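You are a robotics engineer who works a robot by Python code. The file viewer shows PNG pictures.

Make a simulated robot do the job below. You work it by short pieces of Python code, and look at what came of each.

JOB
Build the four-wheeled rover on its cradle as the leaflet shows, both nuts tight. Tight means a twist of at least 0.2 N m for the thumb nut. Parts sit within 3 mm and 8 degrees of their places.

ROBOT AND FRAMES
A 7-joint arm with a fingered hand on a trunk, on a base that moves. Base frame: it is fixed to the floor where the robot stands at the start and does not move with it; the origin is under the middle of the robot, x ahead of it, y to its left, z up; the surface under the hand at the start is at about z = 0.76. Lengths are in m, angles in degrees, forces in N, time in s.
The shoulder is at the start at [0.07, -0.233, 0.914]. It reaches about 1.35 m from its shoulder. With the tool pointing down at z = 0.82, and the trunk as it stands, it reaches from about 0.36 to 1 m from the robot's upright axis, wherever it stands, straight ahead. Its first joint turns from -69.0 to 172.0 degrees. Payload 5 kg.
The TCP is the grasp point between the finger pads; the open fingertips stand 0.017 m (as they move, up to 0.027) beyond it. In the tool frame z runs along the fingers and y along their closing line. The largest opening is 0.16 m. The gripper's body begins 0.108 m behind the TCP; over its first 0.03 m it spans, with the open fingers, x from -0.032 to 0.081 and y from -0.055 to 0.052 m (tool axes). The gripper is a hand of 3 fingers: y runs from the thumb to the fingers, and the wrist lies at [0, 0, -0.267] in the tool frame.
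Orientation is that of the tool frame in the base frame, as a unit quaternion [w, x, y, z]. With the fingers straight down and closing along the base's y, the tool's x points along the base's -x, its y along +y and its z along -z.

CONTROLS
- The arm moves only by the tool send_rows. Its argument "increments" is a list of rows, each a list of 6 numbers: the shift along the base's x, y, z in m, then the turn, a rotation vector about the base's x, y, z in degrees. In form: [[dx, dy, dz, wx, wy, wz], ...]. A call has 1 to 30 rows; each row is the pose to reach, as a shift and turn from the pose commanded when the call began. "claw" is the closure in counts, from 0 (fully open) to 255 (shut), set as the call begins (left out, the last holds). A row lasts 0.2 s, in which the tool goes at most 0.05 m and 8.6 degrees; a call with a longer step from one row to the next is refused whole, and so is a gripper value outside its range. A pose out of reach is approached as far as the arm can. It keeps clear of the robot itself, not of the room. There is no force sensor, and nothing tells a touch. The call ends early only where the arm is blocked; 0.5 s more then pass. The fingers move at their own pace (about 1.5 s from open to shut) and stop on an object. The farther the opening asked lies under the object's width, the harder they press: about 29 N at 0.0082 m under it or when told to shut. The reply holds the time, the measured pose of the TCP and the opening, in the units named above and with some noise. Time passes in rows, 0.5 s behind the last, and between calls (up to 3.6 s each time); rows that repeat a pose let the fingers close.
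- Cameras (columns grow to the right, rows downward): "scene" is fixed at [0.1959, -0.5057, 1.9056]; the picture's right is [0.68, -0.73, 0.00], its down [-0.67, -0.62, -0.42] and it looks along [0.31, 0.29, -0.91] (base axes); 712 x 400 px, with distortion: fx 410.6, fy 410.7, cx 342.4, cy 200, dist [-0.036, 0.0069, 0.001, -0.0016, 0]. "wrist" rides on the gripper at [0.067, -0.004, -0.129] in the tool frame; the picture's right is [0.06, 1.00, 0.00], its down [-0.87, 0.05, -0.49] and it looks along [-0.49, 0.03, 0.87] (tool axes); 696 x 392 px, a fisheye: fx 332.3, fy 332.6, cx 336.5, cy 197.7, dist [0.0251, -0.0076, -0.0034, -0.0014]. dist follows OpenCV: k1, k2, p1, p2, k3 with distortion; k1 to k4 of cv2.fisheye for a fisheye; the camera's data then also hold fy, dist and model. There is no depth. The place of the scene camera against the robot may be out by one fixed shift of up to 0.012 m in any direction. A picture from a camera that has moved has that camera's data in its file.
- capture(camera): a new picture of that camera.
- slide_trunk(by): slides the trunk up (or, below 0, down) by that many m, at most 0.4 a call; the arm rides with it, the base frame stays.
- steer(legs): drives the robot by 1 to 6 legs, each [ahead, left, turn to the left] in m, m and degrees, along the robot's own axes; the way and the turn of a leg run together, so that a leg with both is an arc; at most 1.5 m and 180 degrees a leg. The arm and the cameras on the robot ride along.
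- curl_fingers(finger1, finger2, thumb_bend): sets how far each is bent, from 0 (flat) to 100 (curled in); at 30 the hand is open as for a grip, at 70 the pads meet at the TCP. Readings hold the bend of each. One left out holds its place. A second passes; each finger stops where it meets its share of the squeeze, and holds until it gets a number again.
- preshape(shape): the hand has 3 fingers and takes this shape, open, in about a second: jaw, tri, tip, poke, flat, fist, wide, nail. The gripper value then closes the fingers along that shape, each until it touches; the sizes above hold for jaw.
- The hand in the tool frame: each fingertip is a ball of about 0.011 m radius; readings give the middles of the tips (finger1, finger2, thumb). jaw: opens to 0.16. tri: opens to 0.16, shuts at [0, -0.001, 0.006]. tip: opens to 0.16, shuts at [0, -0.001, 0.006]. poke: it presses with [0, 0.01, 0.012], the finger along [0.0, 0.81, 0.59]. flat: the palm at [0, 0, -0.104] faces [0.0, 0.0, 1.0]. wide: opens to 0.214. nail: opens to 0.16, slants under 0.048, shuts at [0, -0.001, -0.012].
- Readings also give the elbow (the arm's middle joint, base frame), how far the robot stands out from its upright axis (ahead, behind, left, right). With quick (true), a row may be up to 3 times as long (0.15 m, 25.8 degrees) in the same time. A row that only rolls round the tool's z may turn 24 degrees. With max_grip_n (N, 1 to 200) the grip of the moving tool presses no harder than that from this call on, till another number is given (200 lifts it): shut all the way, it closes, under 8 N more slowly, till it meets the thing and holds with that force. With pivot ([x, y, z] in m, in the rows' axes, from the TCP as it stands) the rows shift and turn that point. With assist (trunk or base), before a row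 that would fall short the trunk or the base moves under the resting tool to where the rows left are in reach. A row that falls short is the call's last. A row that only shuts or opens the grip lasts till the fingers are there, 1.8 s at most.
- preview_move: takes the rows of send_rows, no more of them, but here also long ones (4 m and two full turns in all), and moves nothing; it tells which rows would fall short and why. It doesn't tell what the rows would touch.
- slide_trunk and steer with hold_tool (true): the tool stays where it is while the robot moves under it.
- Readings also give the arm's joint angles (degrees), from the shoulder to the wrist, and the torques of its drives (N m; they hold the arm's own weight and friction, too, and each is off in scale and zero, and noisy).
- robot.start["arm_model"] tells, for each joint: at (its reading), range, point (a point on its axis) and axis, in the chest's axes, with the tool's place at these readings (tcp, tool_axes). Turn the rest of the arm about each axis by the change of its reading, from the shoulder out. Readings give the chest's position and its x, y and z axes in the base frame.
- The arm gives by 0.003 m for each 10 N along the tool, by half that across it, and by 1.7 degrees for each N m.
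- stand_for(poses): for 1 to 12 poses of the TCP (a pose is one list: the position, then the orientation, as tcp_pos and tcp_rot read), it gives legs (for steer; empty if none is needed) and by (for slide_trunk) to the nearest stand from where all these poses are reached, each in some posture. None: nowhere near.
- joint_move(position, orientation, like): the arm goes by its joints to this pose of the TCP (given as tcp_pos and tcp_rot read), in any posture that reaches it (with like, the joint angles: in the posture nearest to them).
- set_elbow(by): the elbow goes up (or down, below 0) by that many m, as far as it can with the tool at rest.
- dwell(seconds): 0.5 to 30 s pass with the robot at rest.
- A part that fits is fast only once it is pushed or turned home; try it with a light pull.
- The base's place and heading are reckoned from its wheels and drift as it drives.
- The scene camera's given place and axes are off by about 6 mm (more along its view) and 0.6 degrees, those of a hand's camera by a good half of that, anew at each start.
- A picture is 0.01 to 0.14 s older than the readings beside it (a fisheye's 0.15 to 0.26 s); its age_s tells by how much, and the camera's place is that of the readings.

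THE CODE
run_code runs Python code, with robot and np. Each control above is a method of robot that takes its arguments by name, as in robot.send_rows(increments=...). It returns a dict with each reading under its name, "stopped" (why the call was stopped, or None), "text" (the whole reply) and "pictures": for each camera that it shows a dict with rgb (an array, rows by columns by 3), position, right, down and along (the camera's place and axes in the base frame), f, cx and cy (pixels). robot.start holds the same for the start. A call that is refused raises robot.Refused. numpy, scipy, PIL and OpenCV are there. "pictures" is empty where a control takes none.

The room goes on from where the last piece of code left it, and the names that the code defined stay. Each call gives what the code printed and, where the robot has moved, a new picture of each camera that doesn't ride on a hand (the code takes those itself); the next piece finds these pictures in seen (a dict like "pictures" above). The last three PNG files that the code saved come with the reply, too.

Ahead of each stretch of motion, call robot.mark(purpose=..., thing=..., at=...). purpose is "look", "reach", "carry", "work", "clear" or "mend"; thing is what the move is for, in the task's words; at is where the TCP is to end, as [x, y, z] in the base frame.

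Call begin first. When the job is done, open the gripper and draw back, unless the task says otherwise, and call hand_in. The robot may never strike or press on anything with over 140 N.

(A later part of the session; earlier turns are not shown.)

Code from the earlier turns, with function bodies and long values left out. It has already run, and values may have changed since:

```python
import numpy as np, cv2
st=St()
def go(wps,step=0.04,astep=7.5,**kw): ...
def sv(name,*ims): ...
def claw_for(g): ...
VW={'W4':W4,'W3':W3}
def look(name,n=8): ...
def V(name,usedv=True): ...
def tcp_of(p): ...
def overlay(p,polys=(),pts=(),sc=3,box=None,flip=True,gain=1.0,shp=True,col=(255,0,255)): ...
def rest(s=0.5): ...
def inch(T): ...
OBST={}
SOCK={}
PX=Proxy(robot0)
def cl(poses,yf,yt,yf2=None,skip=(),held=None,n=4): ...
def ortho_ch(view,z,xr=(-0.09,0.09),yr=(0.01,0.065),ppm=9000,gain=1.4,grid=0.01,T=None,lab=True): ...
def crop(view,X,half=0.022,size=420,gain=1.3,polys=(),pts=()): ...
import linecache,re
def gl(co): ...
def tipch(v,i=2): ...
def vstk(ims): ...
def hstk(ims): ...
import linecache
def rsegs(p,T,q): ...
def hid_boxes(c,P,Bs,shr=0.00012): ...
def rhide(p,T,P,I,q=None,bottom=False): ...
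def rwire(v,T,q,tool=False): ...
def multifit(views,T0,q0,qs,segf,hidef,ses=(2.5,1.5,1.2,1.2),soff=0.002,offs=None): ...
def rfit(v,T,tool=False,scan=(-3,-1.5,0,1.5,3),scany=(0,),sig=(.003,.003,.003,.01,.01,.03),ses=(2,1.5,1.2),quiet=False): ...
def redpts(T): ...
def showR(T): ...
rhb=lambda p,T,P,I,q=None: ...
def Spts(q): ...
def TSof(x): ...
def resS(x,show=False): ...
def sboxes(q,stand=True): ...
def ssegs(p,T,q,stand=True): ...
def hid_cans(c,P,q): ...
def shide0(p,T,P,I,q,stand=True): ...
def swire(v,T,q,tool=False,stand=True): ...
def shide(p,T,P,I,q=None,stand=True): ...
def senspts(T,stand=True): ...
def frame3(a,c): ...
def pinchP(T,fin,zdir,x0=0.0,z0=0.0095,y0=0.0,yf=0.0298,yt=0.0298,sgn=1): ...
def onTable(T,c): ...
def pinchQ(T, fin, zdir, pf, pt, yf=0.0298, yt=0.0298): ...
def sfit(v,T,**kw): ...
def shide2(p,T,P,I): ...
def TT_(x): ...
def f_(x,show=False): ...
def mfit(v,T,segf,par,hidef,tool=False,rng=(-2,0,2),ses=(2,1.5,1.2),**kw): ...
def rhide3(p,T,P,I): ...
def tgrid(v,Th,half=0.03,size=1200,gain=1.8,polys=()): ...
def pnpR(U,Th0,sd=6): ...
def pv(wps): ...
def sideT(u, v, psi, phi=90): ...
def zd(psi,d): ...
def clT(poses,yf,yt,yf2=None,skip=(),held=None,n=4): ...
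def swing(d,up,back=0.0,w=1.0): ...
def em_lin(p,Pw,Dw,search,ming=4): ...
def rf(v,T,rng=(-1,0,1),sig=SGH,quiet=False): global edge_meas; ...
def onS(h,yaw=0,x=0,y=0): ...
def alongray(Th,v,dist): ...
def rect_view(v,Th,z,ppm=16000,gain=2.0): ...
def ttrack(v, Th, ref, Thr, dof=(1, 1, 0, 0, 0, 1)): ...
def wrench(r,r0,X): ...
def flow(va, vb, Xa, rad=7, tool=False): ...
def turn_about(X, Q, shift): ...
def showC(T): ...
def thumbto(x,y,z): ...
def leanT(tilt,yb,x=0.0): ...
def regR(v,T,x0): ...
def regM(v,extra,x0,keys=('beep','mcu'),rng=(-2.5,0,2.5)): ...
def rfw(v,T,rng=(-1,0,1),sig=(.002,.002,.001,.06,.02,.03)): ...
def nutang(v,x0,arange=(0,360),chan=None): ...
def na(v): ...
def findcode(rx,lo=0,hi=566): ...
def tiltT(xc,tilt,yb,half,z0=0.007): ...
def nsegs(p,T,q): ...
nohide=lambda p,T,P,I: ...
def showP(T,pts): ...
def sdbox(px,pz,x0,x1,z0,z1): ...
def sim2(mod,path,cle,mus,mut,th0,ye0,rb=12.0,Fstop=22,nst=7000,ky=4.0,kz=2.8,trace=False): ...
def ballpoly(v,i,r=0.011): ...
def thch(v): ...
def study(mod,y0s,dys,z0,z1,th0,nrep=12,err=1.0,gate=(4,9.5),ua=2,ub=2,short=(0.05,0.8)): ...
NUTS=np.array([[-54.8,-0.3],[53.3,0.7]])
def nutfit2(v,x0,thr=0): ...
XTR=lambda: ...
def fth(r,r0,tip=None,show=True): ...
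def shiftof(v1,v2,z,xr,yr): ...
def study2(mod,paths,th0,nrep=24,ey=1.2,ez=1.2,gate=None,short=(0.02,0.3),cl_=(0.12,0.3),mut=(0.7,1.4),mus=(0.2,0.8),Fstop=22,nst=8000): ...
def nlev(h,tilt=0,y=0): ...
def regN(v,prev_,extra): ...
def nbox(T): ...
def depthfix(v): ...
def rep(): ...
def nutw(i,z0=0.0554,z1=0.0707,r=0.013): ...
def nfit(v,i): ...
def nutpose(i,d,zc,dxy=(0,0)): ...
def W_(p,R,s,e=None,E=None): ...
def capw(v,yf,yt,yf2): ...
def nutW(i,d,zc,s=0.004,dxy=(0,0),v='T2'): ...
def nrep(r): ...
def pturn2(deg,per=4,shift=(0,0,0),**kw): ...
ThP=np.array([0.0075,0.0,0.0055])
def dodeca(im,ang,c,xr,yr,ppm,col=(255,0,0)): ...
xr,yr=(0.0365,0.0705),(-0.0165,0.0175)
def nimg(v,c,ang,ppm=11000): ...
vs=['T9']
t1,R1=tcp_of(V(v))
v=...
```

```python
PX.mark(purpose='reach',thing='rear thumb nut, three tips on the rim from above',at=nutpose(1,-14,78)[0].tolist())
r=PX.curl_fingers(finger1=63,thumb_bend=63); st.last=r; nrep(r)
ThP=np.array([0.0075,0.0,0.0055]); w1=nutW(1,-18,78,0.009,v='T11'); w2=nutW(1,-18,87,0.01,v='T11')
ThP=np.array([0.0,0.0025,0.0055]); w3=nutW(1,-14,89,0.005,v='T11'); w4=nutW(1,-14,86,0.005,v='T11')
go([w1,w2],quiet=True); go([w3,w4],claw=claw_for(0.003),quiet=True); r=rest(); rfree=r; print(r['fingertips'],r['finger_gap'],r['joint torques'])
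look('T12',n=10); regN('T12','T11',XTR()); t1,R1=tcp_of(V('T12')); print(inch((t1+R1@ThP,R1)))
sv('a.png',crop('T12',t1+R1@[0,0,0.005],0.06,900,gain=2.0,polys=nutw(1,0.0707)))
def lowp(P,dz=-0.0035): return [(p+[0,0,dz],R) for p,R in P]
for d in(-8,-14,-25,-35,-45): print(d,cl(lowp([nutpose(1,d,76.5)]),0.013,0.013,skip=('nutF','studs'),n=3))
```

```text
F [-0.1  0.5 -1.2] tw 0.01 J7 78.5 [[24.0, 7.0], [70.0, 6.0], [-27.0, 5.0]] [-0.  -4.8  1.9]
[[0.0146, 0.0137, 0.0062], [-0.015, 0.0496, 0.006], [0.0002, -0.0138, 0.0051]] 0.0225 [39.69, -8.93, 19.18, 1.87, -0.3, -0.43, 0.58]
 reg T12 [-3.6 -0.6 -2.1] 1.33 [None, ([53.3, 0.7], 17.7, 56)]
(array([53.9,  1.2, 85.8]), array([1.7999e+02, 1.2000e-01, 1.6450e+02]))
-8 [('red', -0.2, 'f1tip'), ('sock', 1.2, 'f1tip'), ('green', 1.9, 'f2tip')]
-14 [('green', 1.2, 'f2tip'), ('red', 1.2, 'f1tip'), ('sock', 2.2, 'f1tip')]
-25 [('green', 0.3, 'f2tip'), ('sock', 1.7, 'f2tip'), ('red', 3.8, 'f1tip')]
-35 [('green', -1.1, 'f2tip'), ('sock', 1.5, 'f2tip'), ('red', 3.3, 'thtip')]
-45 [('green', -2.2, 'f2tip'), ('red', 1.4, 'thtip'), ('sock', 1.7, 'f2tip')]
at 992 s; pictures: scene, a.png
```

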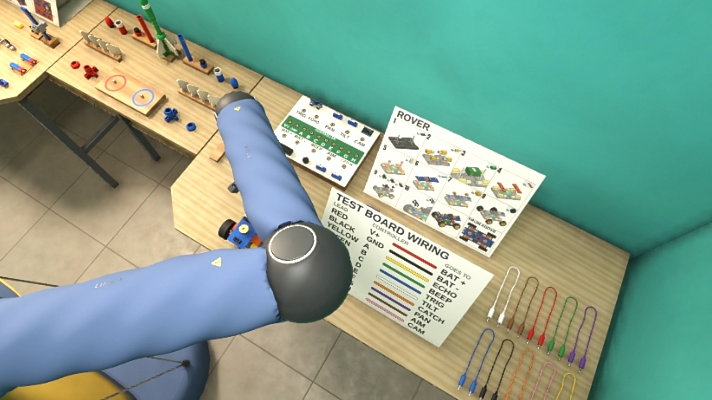

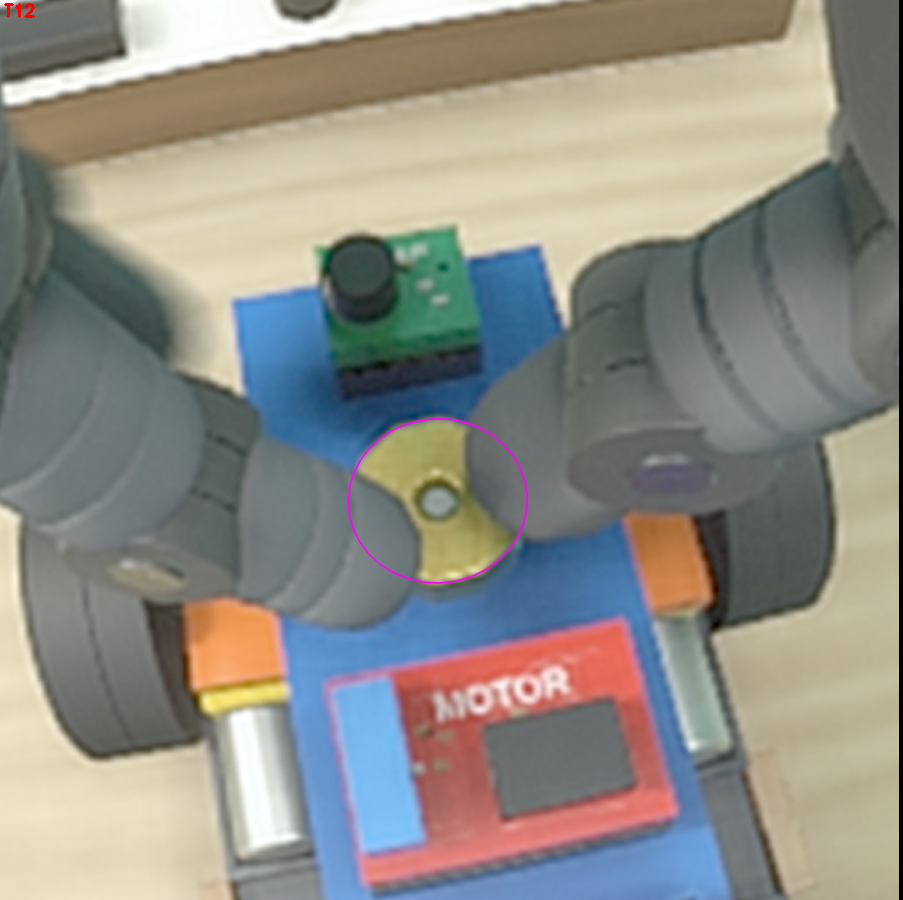

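```python
look('T13',n=6); VW['T13']['rd']=dict(VW['T13']['rd']); regN('T13','T12',XTR())
r=go([nutW(1,-14,82,0.005,v='T12')],quiet=True); print(r['fingertips']); F_=nrep(r)
if r['fingertips'][1][1]<0.017:
    PX.mark(purpose='work',thing='tighten the rear thumb nut',at=nutpose(1,-40,77)[0].tolist())
    r=go([nutW(1,-14,72,0.0025,v='T12')],quiet=True); F_=nrep(r)
    for k in (1,2,3):
        if F_[2]<-25 or np.hypot(F_[0],F_[1])>12: break
        r=go([(st.p+[0,0,-0.003],None,0.003)],quiet=True); F_=nrep(r)
look('T14',n=8); regN('T14','T12',XTR()); t1,R1=tcp_of(V('T14')); print(inch((t1+R1@ThP,R1))); [tipch('T14',i) for i in range(3)]
sv('a.png',crop('T14',t1+R1@[0,0,0.005],0.045,900,gain=2.0,polys=nutw(1,0.0707)))
```

```text
reg T13 [-3.2 -0.3 -2.2] 1.31 [None, ([53.6, 0.4], 18.6, 55)]
[[0.0148, 0.0113, 0.0056], [-0.0155, 0.0138, 0.0061], [-0.0002, -0.0116, 0.0042]]
 F [ 0.4 -0.1 -0.7] tw -0.05 J7 73.9 [[11.0, 6.0], [14.0, 6.0], [-12.0, 4.0]] [-1.1 -2.4 -3. ]
 F [  3.2  -1.2 -24.3] tw 0.0 J7 73.6 [[11.0, 5.0], [12.0, 6.0], [-10.0, 3.0]] [-0.4 -1.4 -3.7]
 F [  5.3   1.8 -33.7] tw 0.04 J7 73.7 [[11.0, 5.0], [12.0, 6.0], [-10.0, 3.0]] [-0.3 -1.3 -3.3]
 reg T14 [-3.4 -0.4 -2. ] 1.31 [None, None]
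(array([54.5,  1.7, 82. ]), array([-1.7977e+02, -4.0000e-02,  1.6602e+02]))
  tip 0 in chassis [42.2 13.1 82.8] [0.0147, 0.0106, 0.0047]
  tip 1 in chassis [71.2  7.8 81.1] [-0.0147, 0.0125, 0.0064]
  tip 2 in chassis [ 51.1 -10.3  84.4] [0.0004, -0.0099, 0.0032]
at 996 s; pictures: scene, a.png
```

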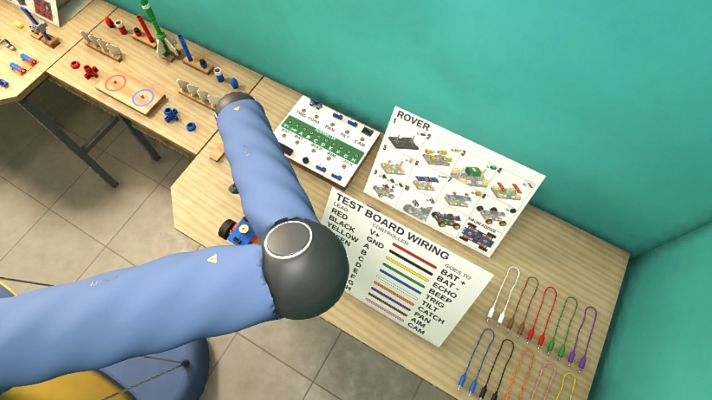

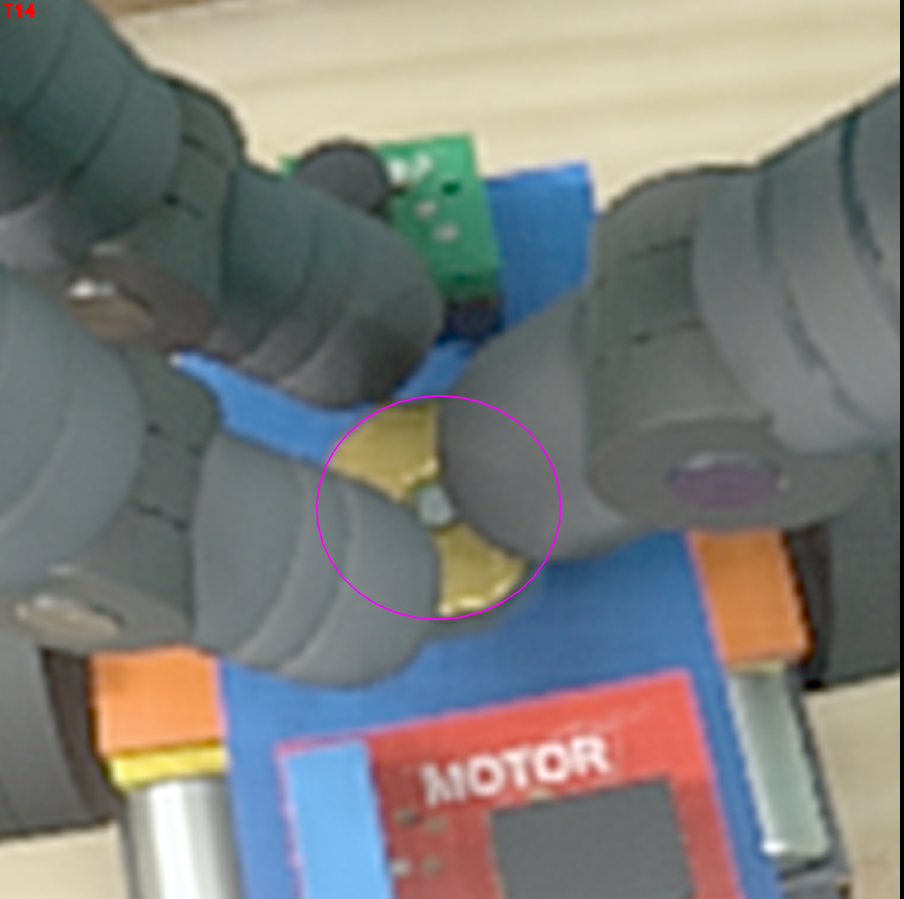

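```python
vs=['T14']
for k,dd in enumerate((-14,-13)):
    r=pturn2(dd,4.7,(-0.5,-0.3,0)); F_=nrep(r); v='T%d'%(15+k); look(v,n=8); regN(v,vs[-1],XTR()); vs.append(v); print(r['bend'],r['finger_gap'])
    t1,R1=tcp_of(V(v)); zz=inch((t1+R1@ThP,R1))[0]; print(zz)
    if np.hypot(F_[0],F_[1])>14 or zz[2]<76.5 or r['joint torques'][6]>1.2: break
[tipch(v,i) for i in range(3)]
sv('a.png',hstk([dodeca(ortho_ch(v_,0.0707,xr,yr,ppm=15000,gain=1.6,grid=0.5),17,NUTS[1],xr,yr,15000) for v_ in vs]))
sv('b.png',crop(v,t1+R1@[0,0,0.005],0.06,900,gain=2.0))
```

```text
F [  2.6  -0.3 -25.9] tw 0.01 J7 86.8 [[9.0, 2.0], [13.0, 6.0], [-14.0, 5.0]] [-1.4 -0.2 -6.7]
 reg T15 [-4.4 -1.1 -1.7] 2.44 [None, None]
[71.0, 69.0, 69.0] 0.0069
[53.3  1.8 79. ]
 F [  2.6  -0.4 -26.2] tw 0.48 J7 99.4 [[7.0, 2.0], [13.0, 6.0], [-10.0, 3.0]] [-1.9 -1.2 -6.1]
 reg T16 [-4.4 -1.4 -2.8] 2.53 [([-54.5, 0.6], 0.1, 40), None]
[72.0, 69.0, 70.0] 0.0059
[53.7  1.  78.8]
  tip 0 in chassis [44.1 14.  82.1] [0.0156, 0.0067, 0.0021]
  tip 1 in chassis [71.8 -0.1 78.3] [-0.0148, 0.013, 0.0062]
  tip 2 in chassis [45.4 -8.3 81.1] [0.0007, -0.0099, 0.003]
at 998 s; pictures: scene, a.png, b.png
```

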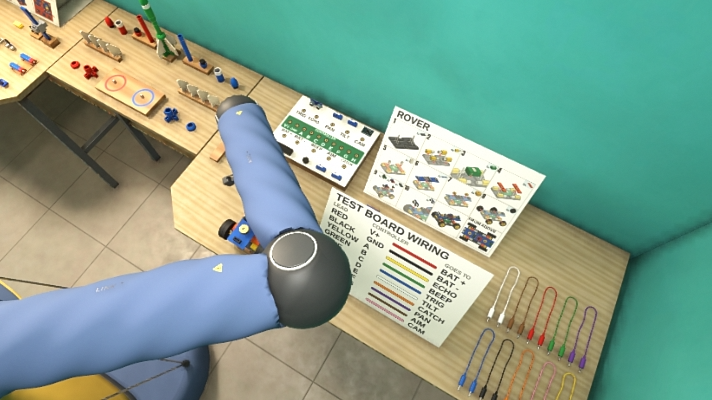

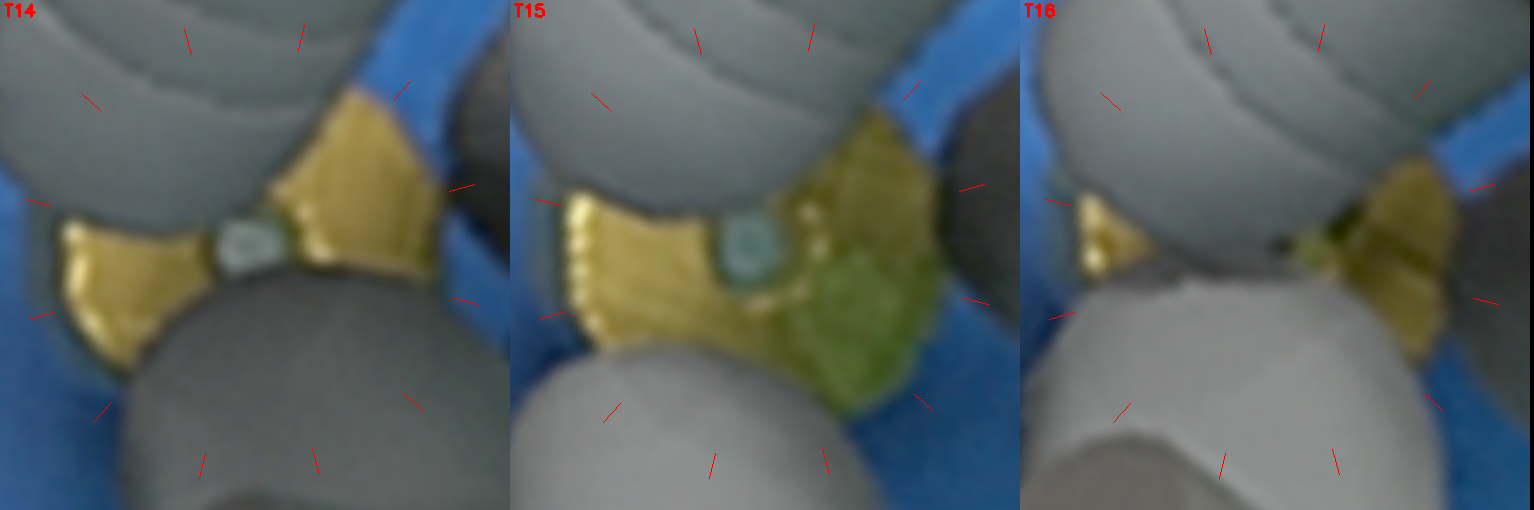

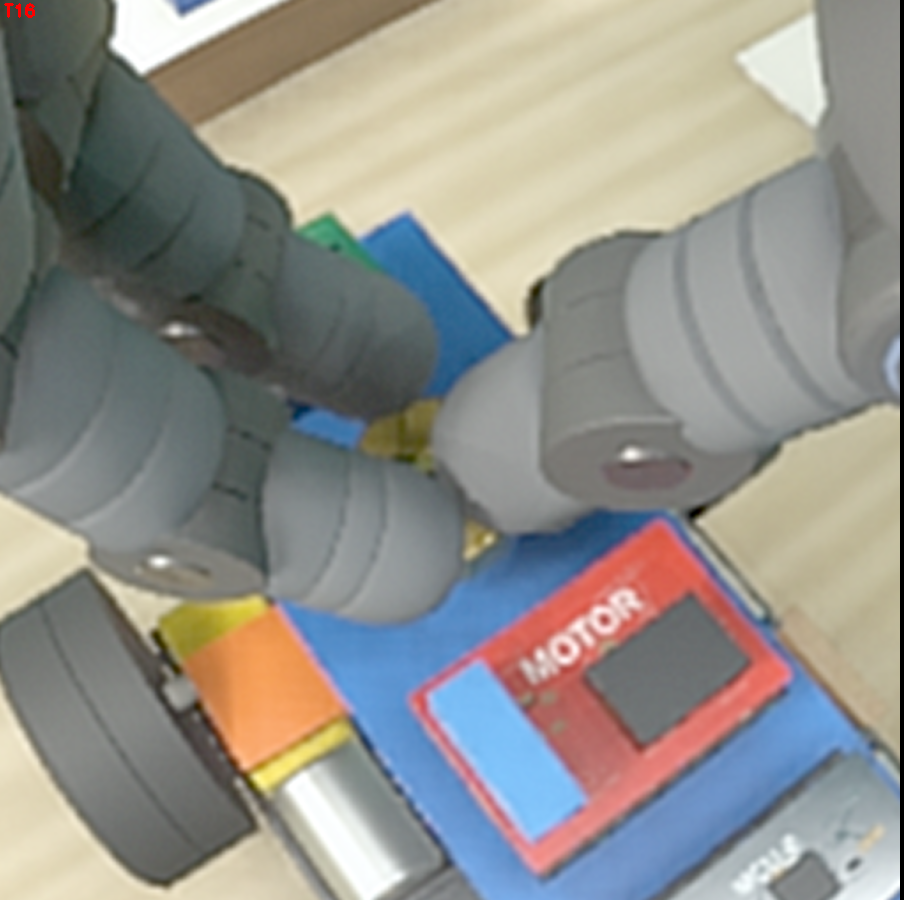

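```python
look('T17',n=16); st.dv['T17']=st.dv['T16'].copy(); st.rx['T17']=st.rx['T16'].copy()
t1,R1=tcp_of(V('T17'))
sv('a.png',hstk([crop(v,t1+R1@[0,0,0.008],0.03,750,gain=2.2) for v in('T16','T17')]))
sv('b.png',overlay(V('T17'),sc=2.2,gain=1.5))
sv('c.png',hstk([dodeca(ortho_ch(v_,0.0707,xr,yr,ppm=15000,gain=2.0,grid=0.5),17,NUTS[1],xr,yr,15000) for v_ in('T15','T16','T17')]))
```

```text
at 998 s; pictures: a.png, b.png, c.png
```

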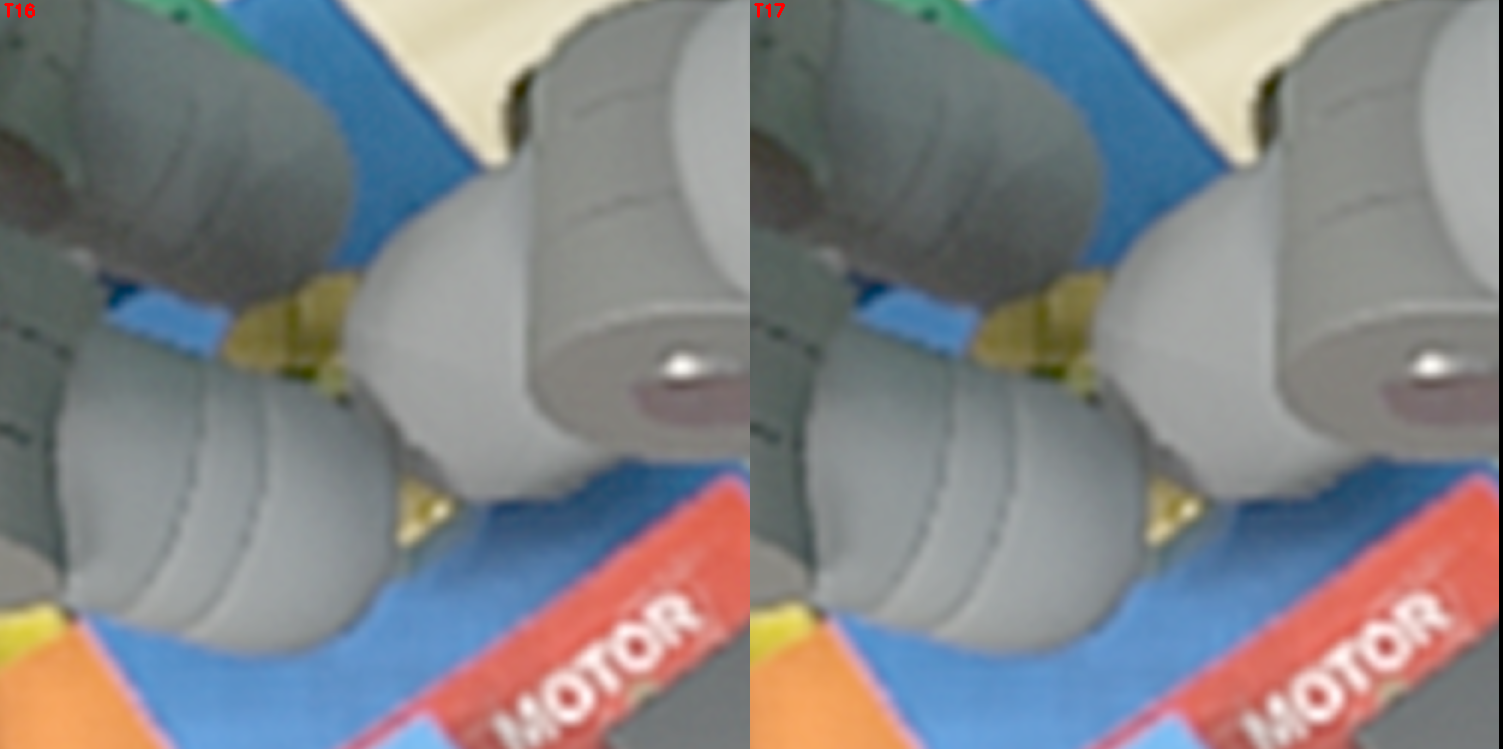

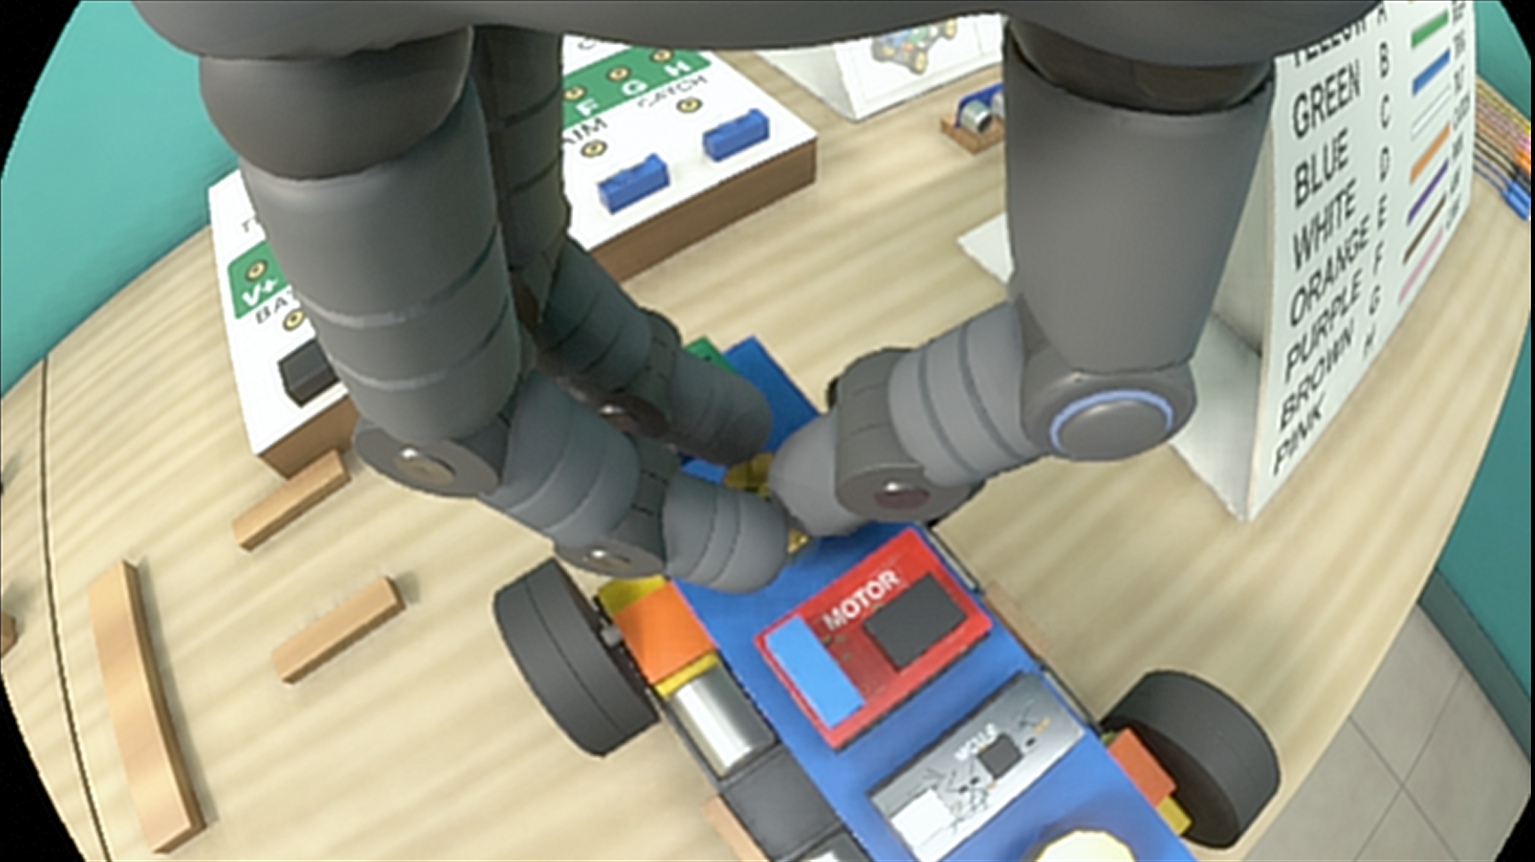

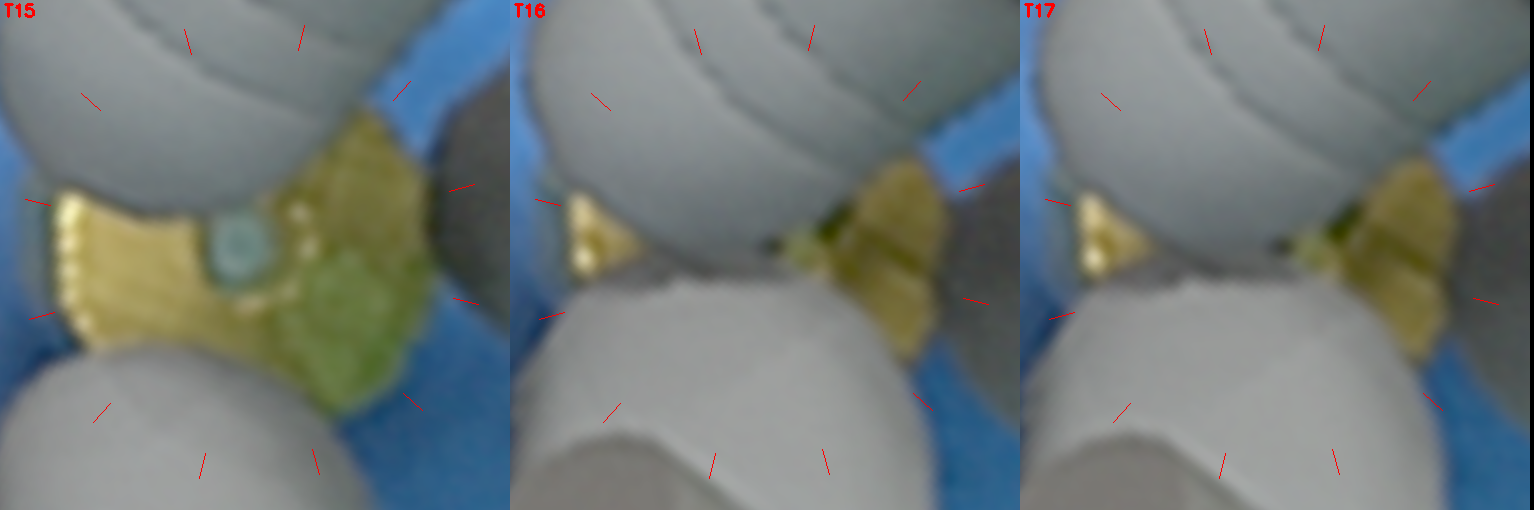

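```python
sv('a.png',vstk([hstk([ortho_ch(v,0.0689,(0.078,0.112),(-0.032,0.014),ppm=11000,gain=2.0,grid=0.005) for v in('T13','T14','T15','T17')])]))
for v in('T3','T5','T14','T15','T16'):
    t1,R1=tcp_of(V(v)); f=VW[v]['rd']['fingertips']
    for dz in(0,-0.0035): print(v,dz,cl([(t1+[0,0,dz],R1)],f[0][1],-f[2][1],yf2=f[1][1],skip=('nutF','studs'),n=3))
G_=np.array([inch((p,np.eye(3)))[0] for p in OBST['green']]); print(G_.min(0),G_.max(0))
```

```text
T3 0 [('green', -0.5, 'f2tip'), ('sock', 0.8, 'f2tip'), ('red', 2.1, 'f1tip')]
T3 -0.0035 [('green', -1.9, 'f2tip'), ('sock', -1.2, 'f2tip'), ('red', 1.6, 'thtip')]
T5 0 [('green', 0.6, 'f2tip'), ('red', 1.8, 'f1tip'), ('sock', 2.0, 'f2tip')]
T5 -0.0035 [('green', -0.8, 'f2tip'), ('sock', 0.0, 'f2tip'), ('red', 1.4, 'f1tip')]
T14 0 [('green', 3.7, 'f2tip'), ('red', 4.6, 'f1tip'), ('sock', 8.9, 'f2tip')]
T14 -0.0035 [('green', 2.9, 'f2tip'), ('red', 4.2, 'f1tip'), ('sock', 5.8, 'f2tip')]
T15 0 [('green', 2.4, 'f2tip'), ('red', 5.2, 'f1tip'), ('sock', 6.3, 'f2tip')]
T15 -0.0035 [('green', 1.2, 'f2tip'), ('sock', 3.4, 'f2tip'), ('red', 3.7, 'f1tip')]
T16 0 [('green', 1.2, 'f2tip'), ('sock', 6.0, 'f2tip'), ('red', 6.7, 'f1tip')]
T16 -0.0035 [('green', -0.7, 'f2tip'), ('sock', 3.1, 'f2tip'), ('red', 5.1, 'f1tip')]
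[ 81.5 -12.2  64. ] [101.5  11.8  77.6]
at 998 s; pictures: a.png
```

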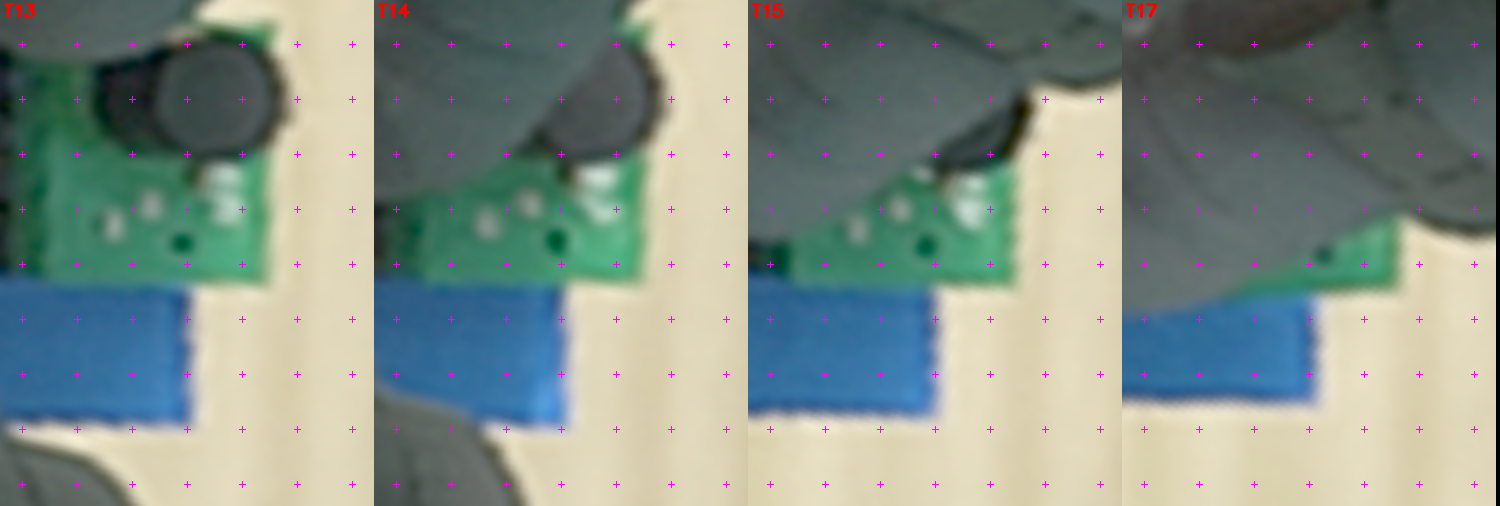

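```python
PX.mark(purpose='reach',thing='rear thumb nut, low rim grip',at=nutpose(1,-13,72)[0].tolist())
ThP=np.array([0.0,0.0025,0.0055])
wa=nutW(1,-38,75,0.007,v='T12'); wb=nutW(1,-34,85,0.011,v='T12'); ThP=np.array([0.0,0.0015,0.0055]); wc_=nutW(1,-14,84,0.01,v='T12')
go([wa,wb],astep=8.4,quiet=True); go([wc_],astep=8.4,claw=claw_for(0.028),quiet=True); r=rest(); rfree=r; print(r['fingertips'],r['joint torques'])
look('T18',n=16); regN('T18','T12',XTR()); t1,R1=tcp_of(V('T18')); print(inch((t1+R1@ThP,R1)))
sv('a.png',crop('T18',t1+R1@[0,0,0.005],0.06,900,gain=2.0))
sv('b.png',hstk([ortho_ch(v,0.0689,(0.070,0.110),(-0.02,0.02),ppm=12000,gain=2.0,grid=0.005) for v in('T1','T6','T18')]))
```

```text
[[0.0153, 0.0241, 0.0067], [-0.0151, 0.0252, 0.0052], [0.0, -0.0256, 0.005]] [39.94, -8.76, 19.43, 1.76, -0.32, -0.37, 0.59]
 reg T18 [-3.4 -1.2 -2.8] 1.21 [None, ([53.3, 0.7], 17.5, 161)]
(array([52.9, -0.3, 84.2]), array([179.93,  -0.31, 166.  ]))
at 1000 s; pictures: scene, a.png, b.png
```

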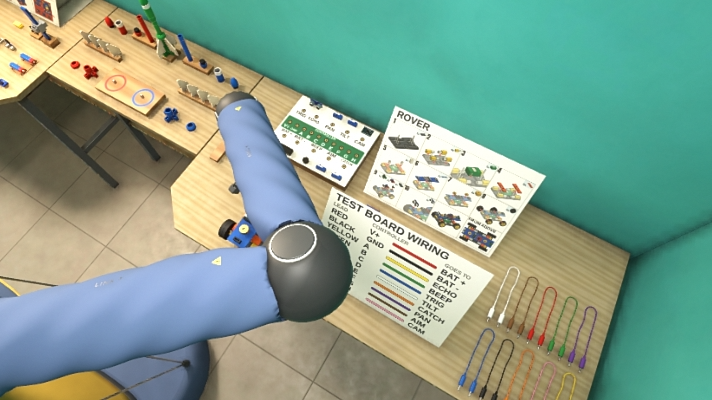

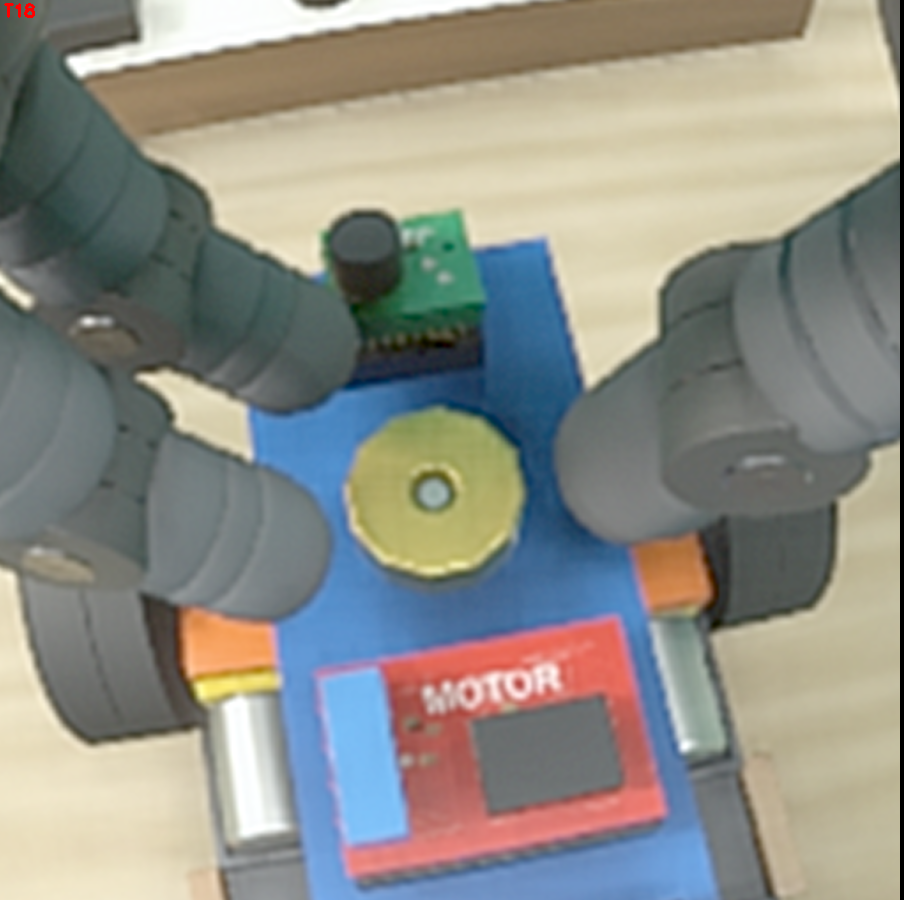

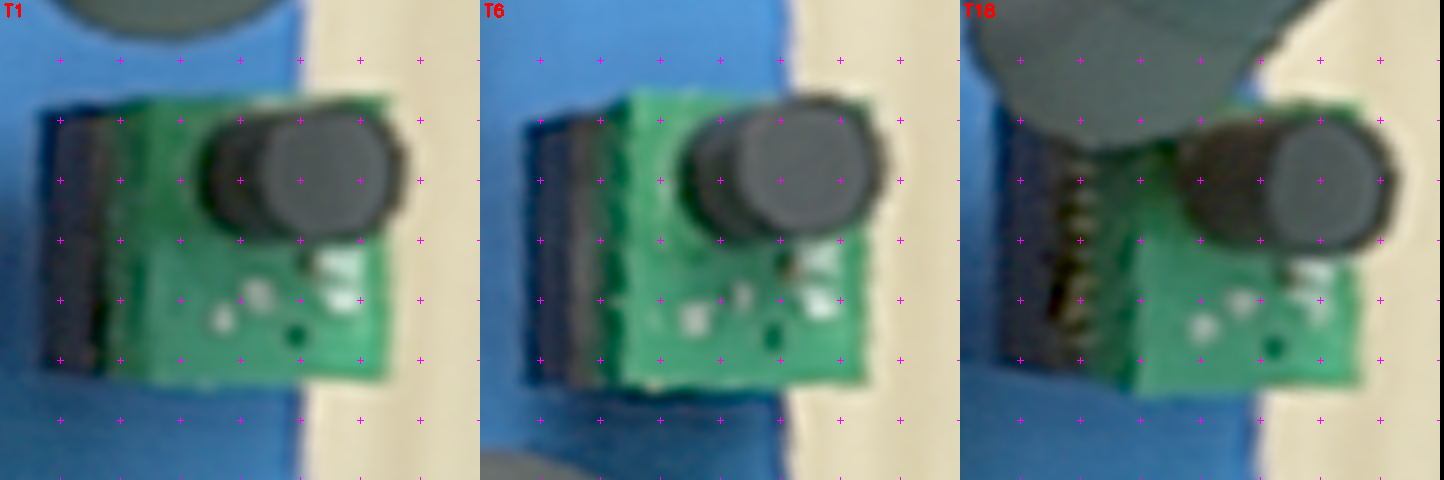

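```python
for e_ in st.log:
    if 335<e_['clock']<374 or 440<e_['clock']<509: print(e_['clock'],e_['shape'][:3],'z',round(inch((np.array(e_['tcp_pos']),np.eye(3)))[0][2],1),'gap',round(e_['finger_gap']*1000,1),(np.array(e_['fingertips'])[:,1:]*1000).round(0).astype(int).tolist(),e_['joint angles'][6],e_['joint torques'][6])
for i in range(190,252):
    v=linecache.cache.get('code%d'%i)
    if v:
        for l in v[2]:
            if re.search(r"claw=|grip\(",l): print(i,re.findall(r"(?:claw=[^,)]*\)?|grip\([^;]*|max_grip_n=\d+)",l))
```

```text
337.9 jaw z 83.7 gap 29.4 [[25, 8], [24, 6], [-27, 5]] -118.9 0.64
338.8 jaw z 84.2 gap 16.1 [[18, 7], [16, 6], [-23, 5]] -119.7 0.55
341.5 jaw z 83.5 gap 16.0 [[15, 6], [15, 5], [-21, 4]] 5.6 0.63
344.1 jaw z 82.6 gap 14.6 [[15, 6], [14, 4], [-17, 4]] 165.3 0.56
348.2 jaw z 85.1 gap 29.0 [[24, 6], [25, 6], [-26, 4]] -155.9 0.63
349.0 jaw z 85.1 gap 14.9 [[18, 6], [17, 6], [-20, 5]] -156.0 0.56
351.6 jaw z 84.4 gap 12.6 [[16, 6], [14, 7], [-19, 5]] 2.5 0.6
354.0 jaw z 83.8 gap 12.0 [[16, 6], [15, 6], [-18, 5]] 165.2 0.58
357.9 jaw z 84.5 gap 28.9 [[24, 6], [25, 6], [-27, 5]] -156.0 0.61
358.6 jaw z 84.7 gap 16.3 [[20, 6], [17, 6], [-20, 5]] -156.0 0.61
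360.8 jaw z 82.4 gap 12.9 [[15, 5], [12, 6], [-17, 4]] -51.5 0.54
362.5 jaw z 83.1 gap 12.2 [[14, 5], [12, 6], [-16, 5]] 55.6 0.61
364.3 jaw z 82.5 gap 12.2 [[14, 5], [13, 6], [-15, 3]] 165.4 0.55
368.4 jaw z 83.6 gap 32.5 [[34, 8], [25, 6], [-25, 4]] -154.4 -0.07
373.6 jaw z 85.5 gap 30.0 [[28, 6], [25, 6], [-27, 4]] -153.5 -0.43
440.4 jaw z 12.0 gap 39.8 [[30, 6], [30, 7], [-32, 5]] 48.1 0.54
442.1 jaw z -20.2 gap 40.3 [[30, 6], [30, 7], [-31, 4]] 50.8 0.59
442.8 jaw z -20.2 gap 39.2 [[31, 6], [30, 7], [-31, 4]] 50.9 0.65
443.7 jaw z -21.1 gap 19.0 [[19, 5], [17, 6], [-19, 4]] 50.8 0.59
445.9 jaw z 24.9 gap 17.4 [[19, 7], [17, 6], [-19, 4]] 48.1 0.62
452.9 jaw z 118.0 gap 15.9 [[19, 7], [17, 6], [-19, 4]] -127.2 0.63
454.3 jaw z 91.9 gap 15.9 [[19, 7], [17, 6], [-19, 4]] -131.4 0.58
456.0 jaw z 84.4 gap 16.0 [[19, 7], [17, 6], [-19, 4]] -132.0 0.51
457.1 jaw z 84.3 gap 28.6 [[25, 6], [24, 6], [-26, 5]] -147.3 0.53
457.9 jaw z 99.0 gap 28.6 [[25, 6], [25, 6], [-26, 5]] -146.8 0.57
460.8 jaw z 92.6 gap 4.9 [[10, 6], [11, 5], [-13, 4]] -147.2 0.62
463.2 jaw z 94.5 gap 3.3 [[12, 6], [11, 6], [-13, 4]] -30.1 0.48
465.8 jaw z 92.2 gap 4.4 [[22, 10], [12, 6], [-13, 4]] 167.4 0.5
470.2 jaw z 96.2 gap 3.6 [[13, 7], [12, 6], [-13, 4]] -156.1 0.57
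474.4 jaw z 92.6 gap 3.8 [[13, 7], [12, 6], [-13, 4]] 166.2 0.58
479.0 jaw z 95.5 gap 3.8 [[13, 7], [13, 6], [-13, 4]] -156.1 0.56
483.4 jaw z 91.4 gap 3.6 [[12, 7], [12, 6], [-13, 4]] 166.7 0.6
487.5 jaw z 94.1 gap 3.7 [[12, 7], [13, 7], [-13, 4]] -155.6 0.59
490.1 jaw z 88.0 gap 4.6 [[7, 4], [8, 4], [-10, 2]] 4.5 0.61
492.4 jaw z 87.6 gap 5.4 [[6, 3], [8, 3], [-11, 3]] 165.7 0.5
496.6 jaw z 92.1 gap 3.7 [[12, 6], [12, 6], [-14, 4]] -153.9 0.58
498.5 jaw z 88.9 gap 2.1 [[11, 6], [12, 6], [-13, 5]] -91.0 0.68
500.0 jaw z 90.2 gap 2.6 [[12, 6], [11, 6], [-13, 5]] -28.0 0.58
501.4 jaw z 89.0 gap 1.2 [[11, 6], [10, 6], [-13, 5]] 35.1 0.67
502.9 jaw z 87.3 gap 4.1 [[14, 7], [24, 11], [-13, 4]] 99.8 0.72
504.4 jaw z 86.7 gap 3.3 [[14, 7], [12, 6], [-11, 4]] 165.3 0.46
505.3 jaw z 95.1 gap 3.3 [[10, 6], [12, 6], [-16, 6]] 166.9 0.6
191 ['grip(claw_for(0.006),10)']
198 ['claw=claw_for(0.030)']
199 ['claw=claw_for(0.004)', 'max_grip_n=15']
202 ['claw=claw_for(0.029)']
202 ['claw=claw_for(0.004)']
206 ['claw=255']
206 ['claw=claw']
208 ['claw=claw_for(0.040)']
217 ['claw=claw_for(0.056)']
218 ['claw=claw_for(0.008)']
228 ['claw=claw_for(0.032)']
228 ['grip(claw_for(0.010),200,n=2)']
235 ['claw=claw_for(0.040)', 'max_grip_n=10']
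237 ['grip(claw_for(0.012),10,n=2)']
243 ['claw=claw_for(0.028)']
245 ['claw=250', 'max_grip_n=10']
at 1000 s; pictures: none, as the robot has not moved
```

```python
ims=[overlay(V(v),sc=9,box=(295,115,375,195),gain=2.2) for v in('T8','T11','T12','T10')]
for im,v in zip(ims,('T8','T11','T12','T10')): cv2.putText(im,v,(4,20),0,0.7,(255,0,0),2)
sv('a.png',vstk([hstk(ims[:2]),hstk(ims[2:])])); print(SOCK)
vv=[k for k in('N2','N3','N4','N5','M13','M14','M15','M16') if k in VW]
ims=[overlay(V(v),sc=4.5,box=(295,115,375,195),gain=2.2) for v in vv]
for im,v in zip(ims,vv): cv2.putText(im,v,(4,20),0,0.7,(255,0,0),2)
sv('b.png',vstk([hstk(ims[:4]),hstk(ims[4:])]))
```

```text
{'mot': array([0.00069334, 0.03168853, 0.02091491, 0.0084189 ]), 'mcu': array([-0.03055156, -0.00966529,  0.02146472,  0.00884845]), 'beep': array([0.08022415, 0.1029864 , 0.01198325, 0.00824251]), 'sens': array([-0.092 , -0.084 ,  0.011 ,  0.0085])}
at 1000 s; pictures: a.png, b.png
```

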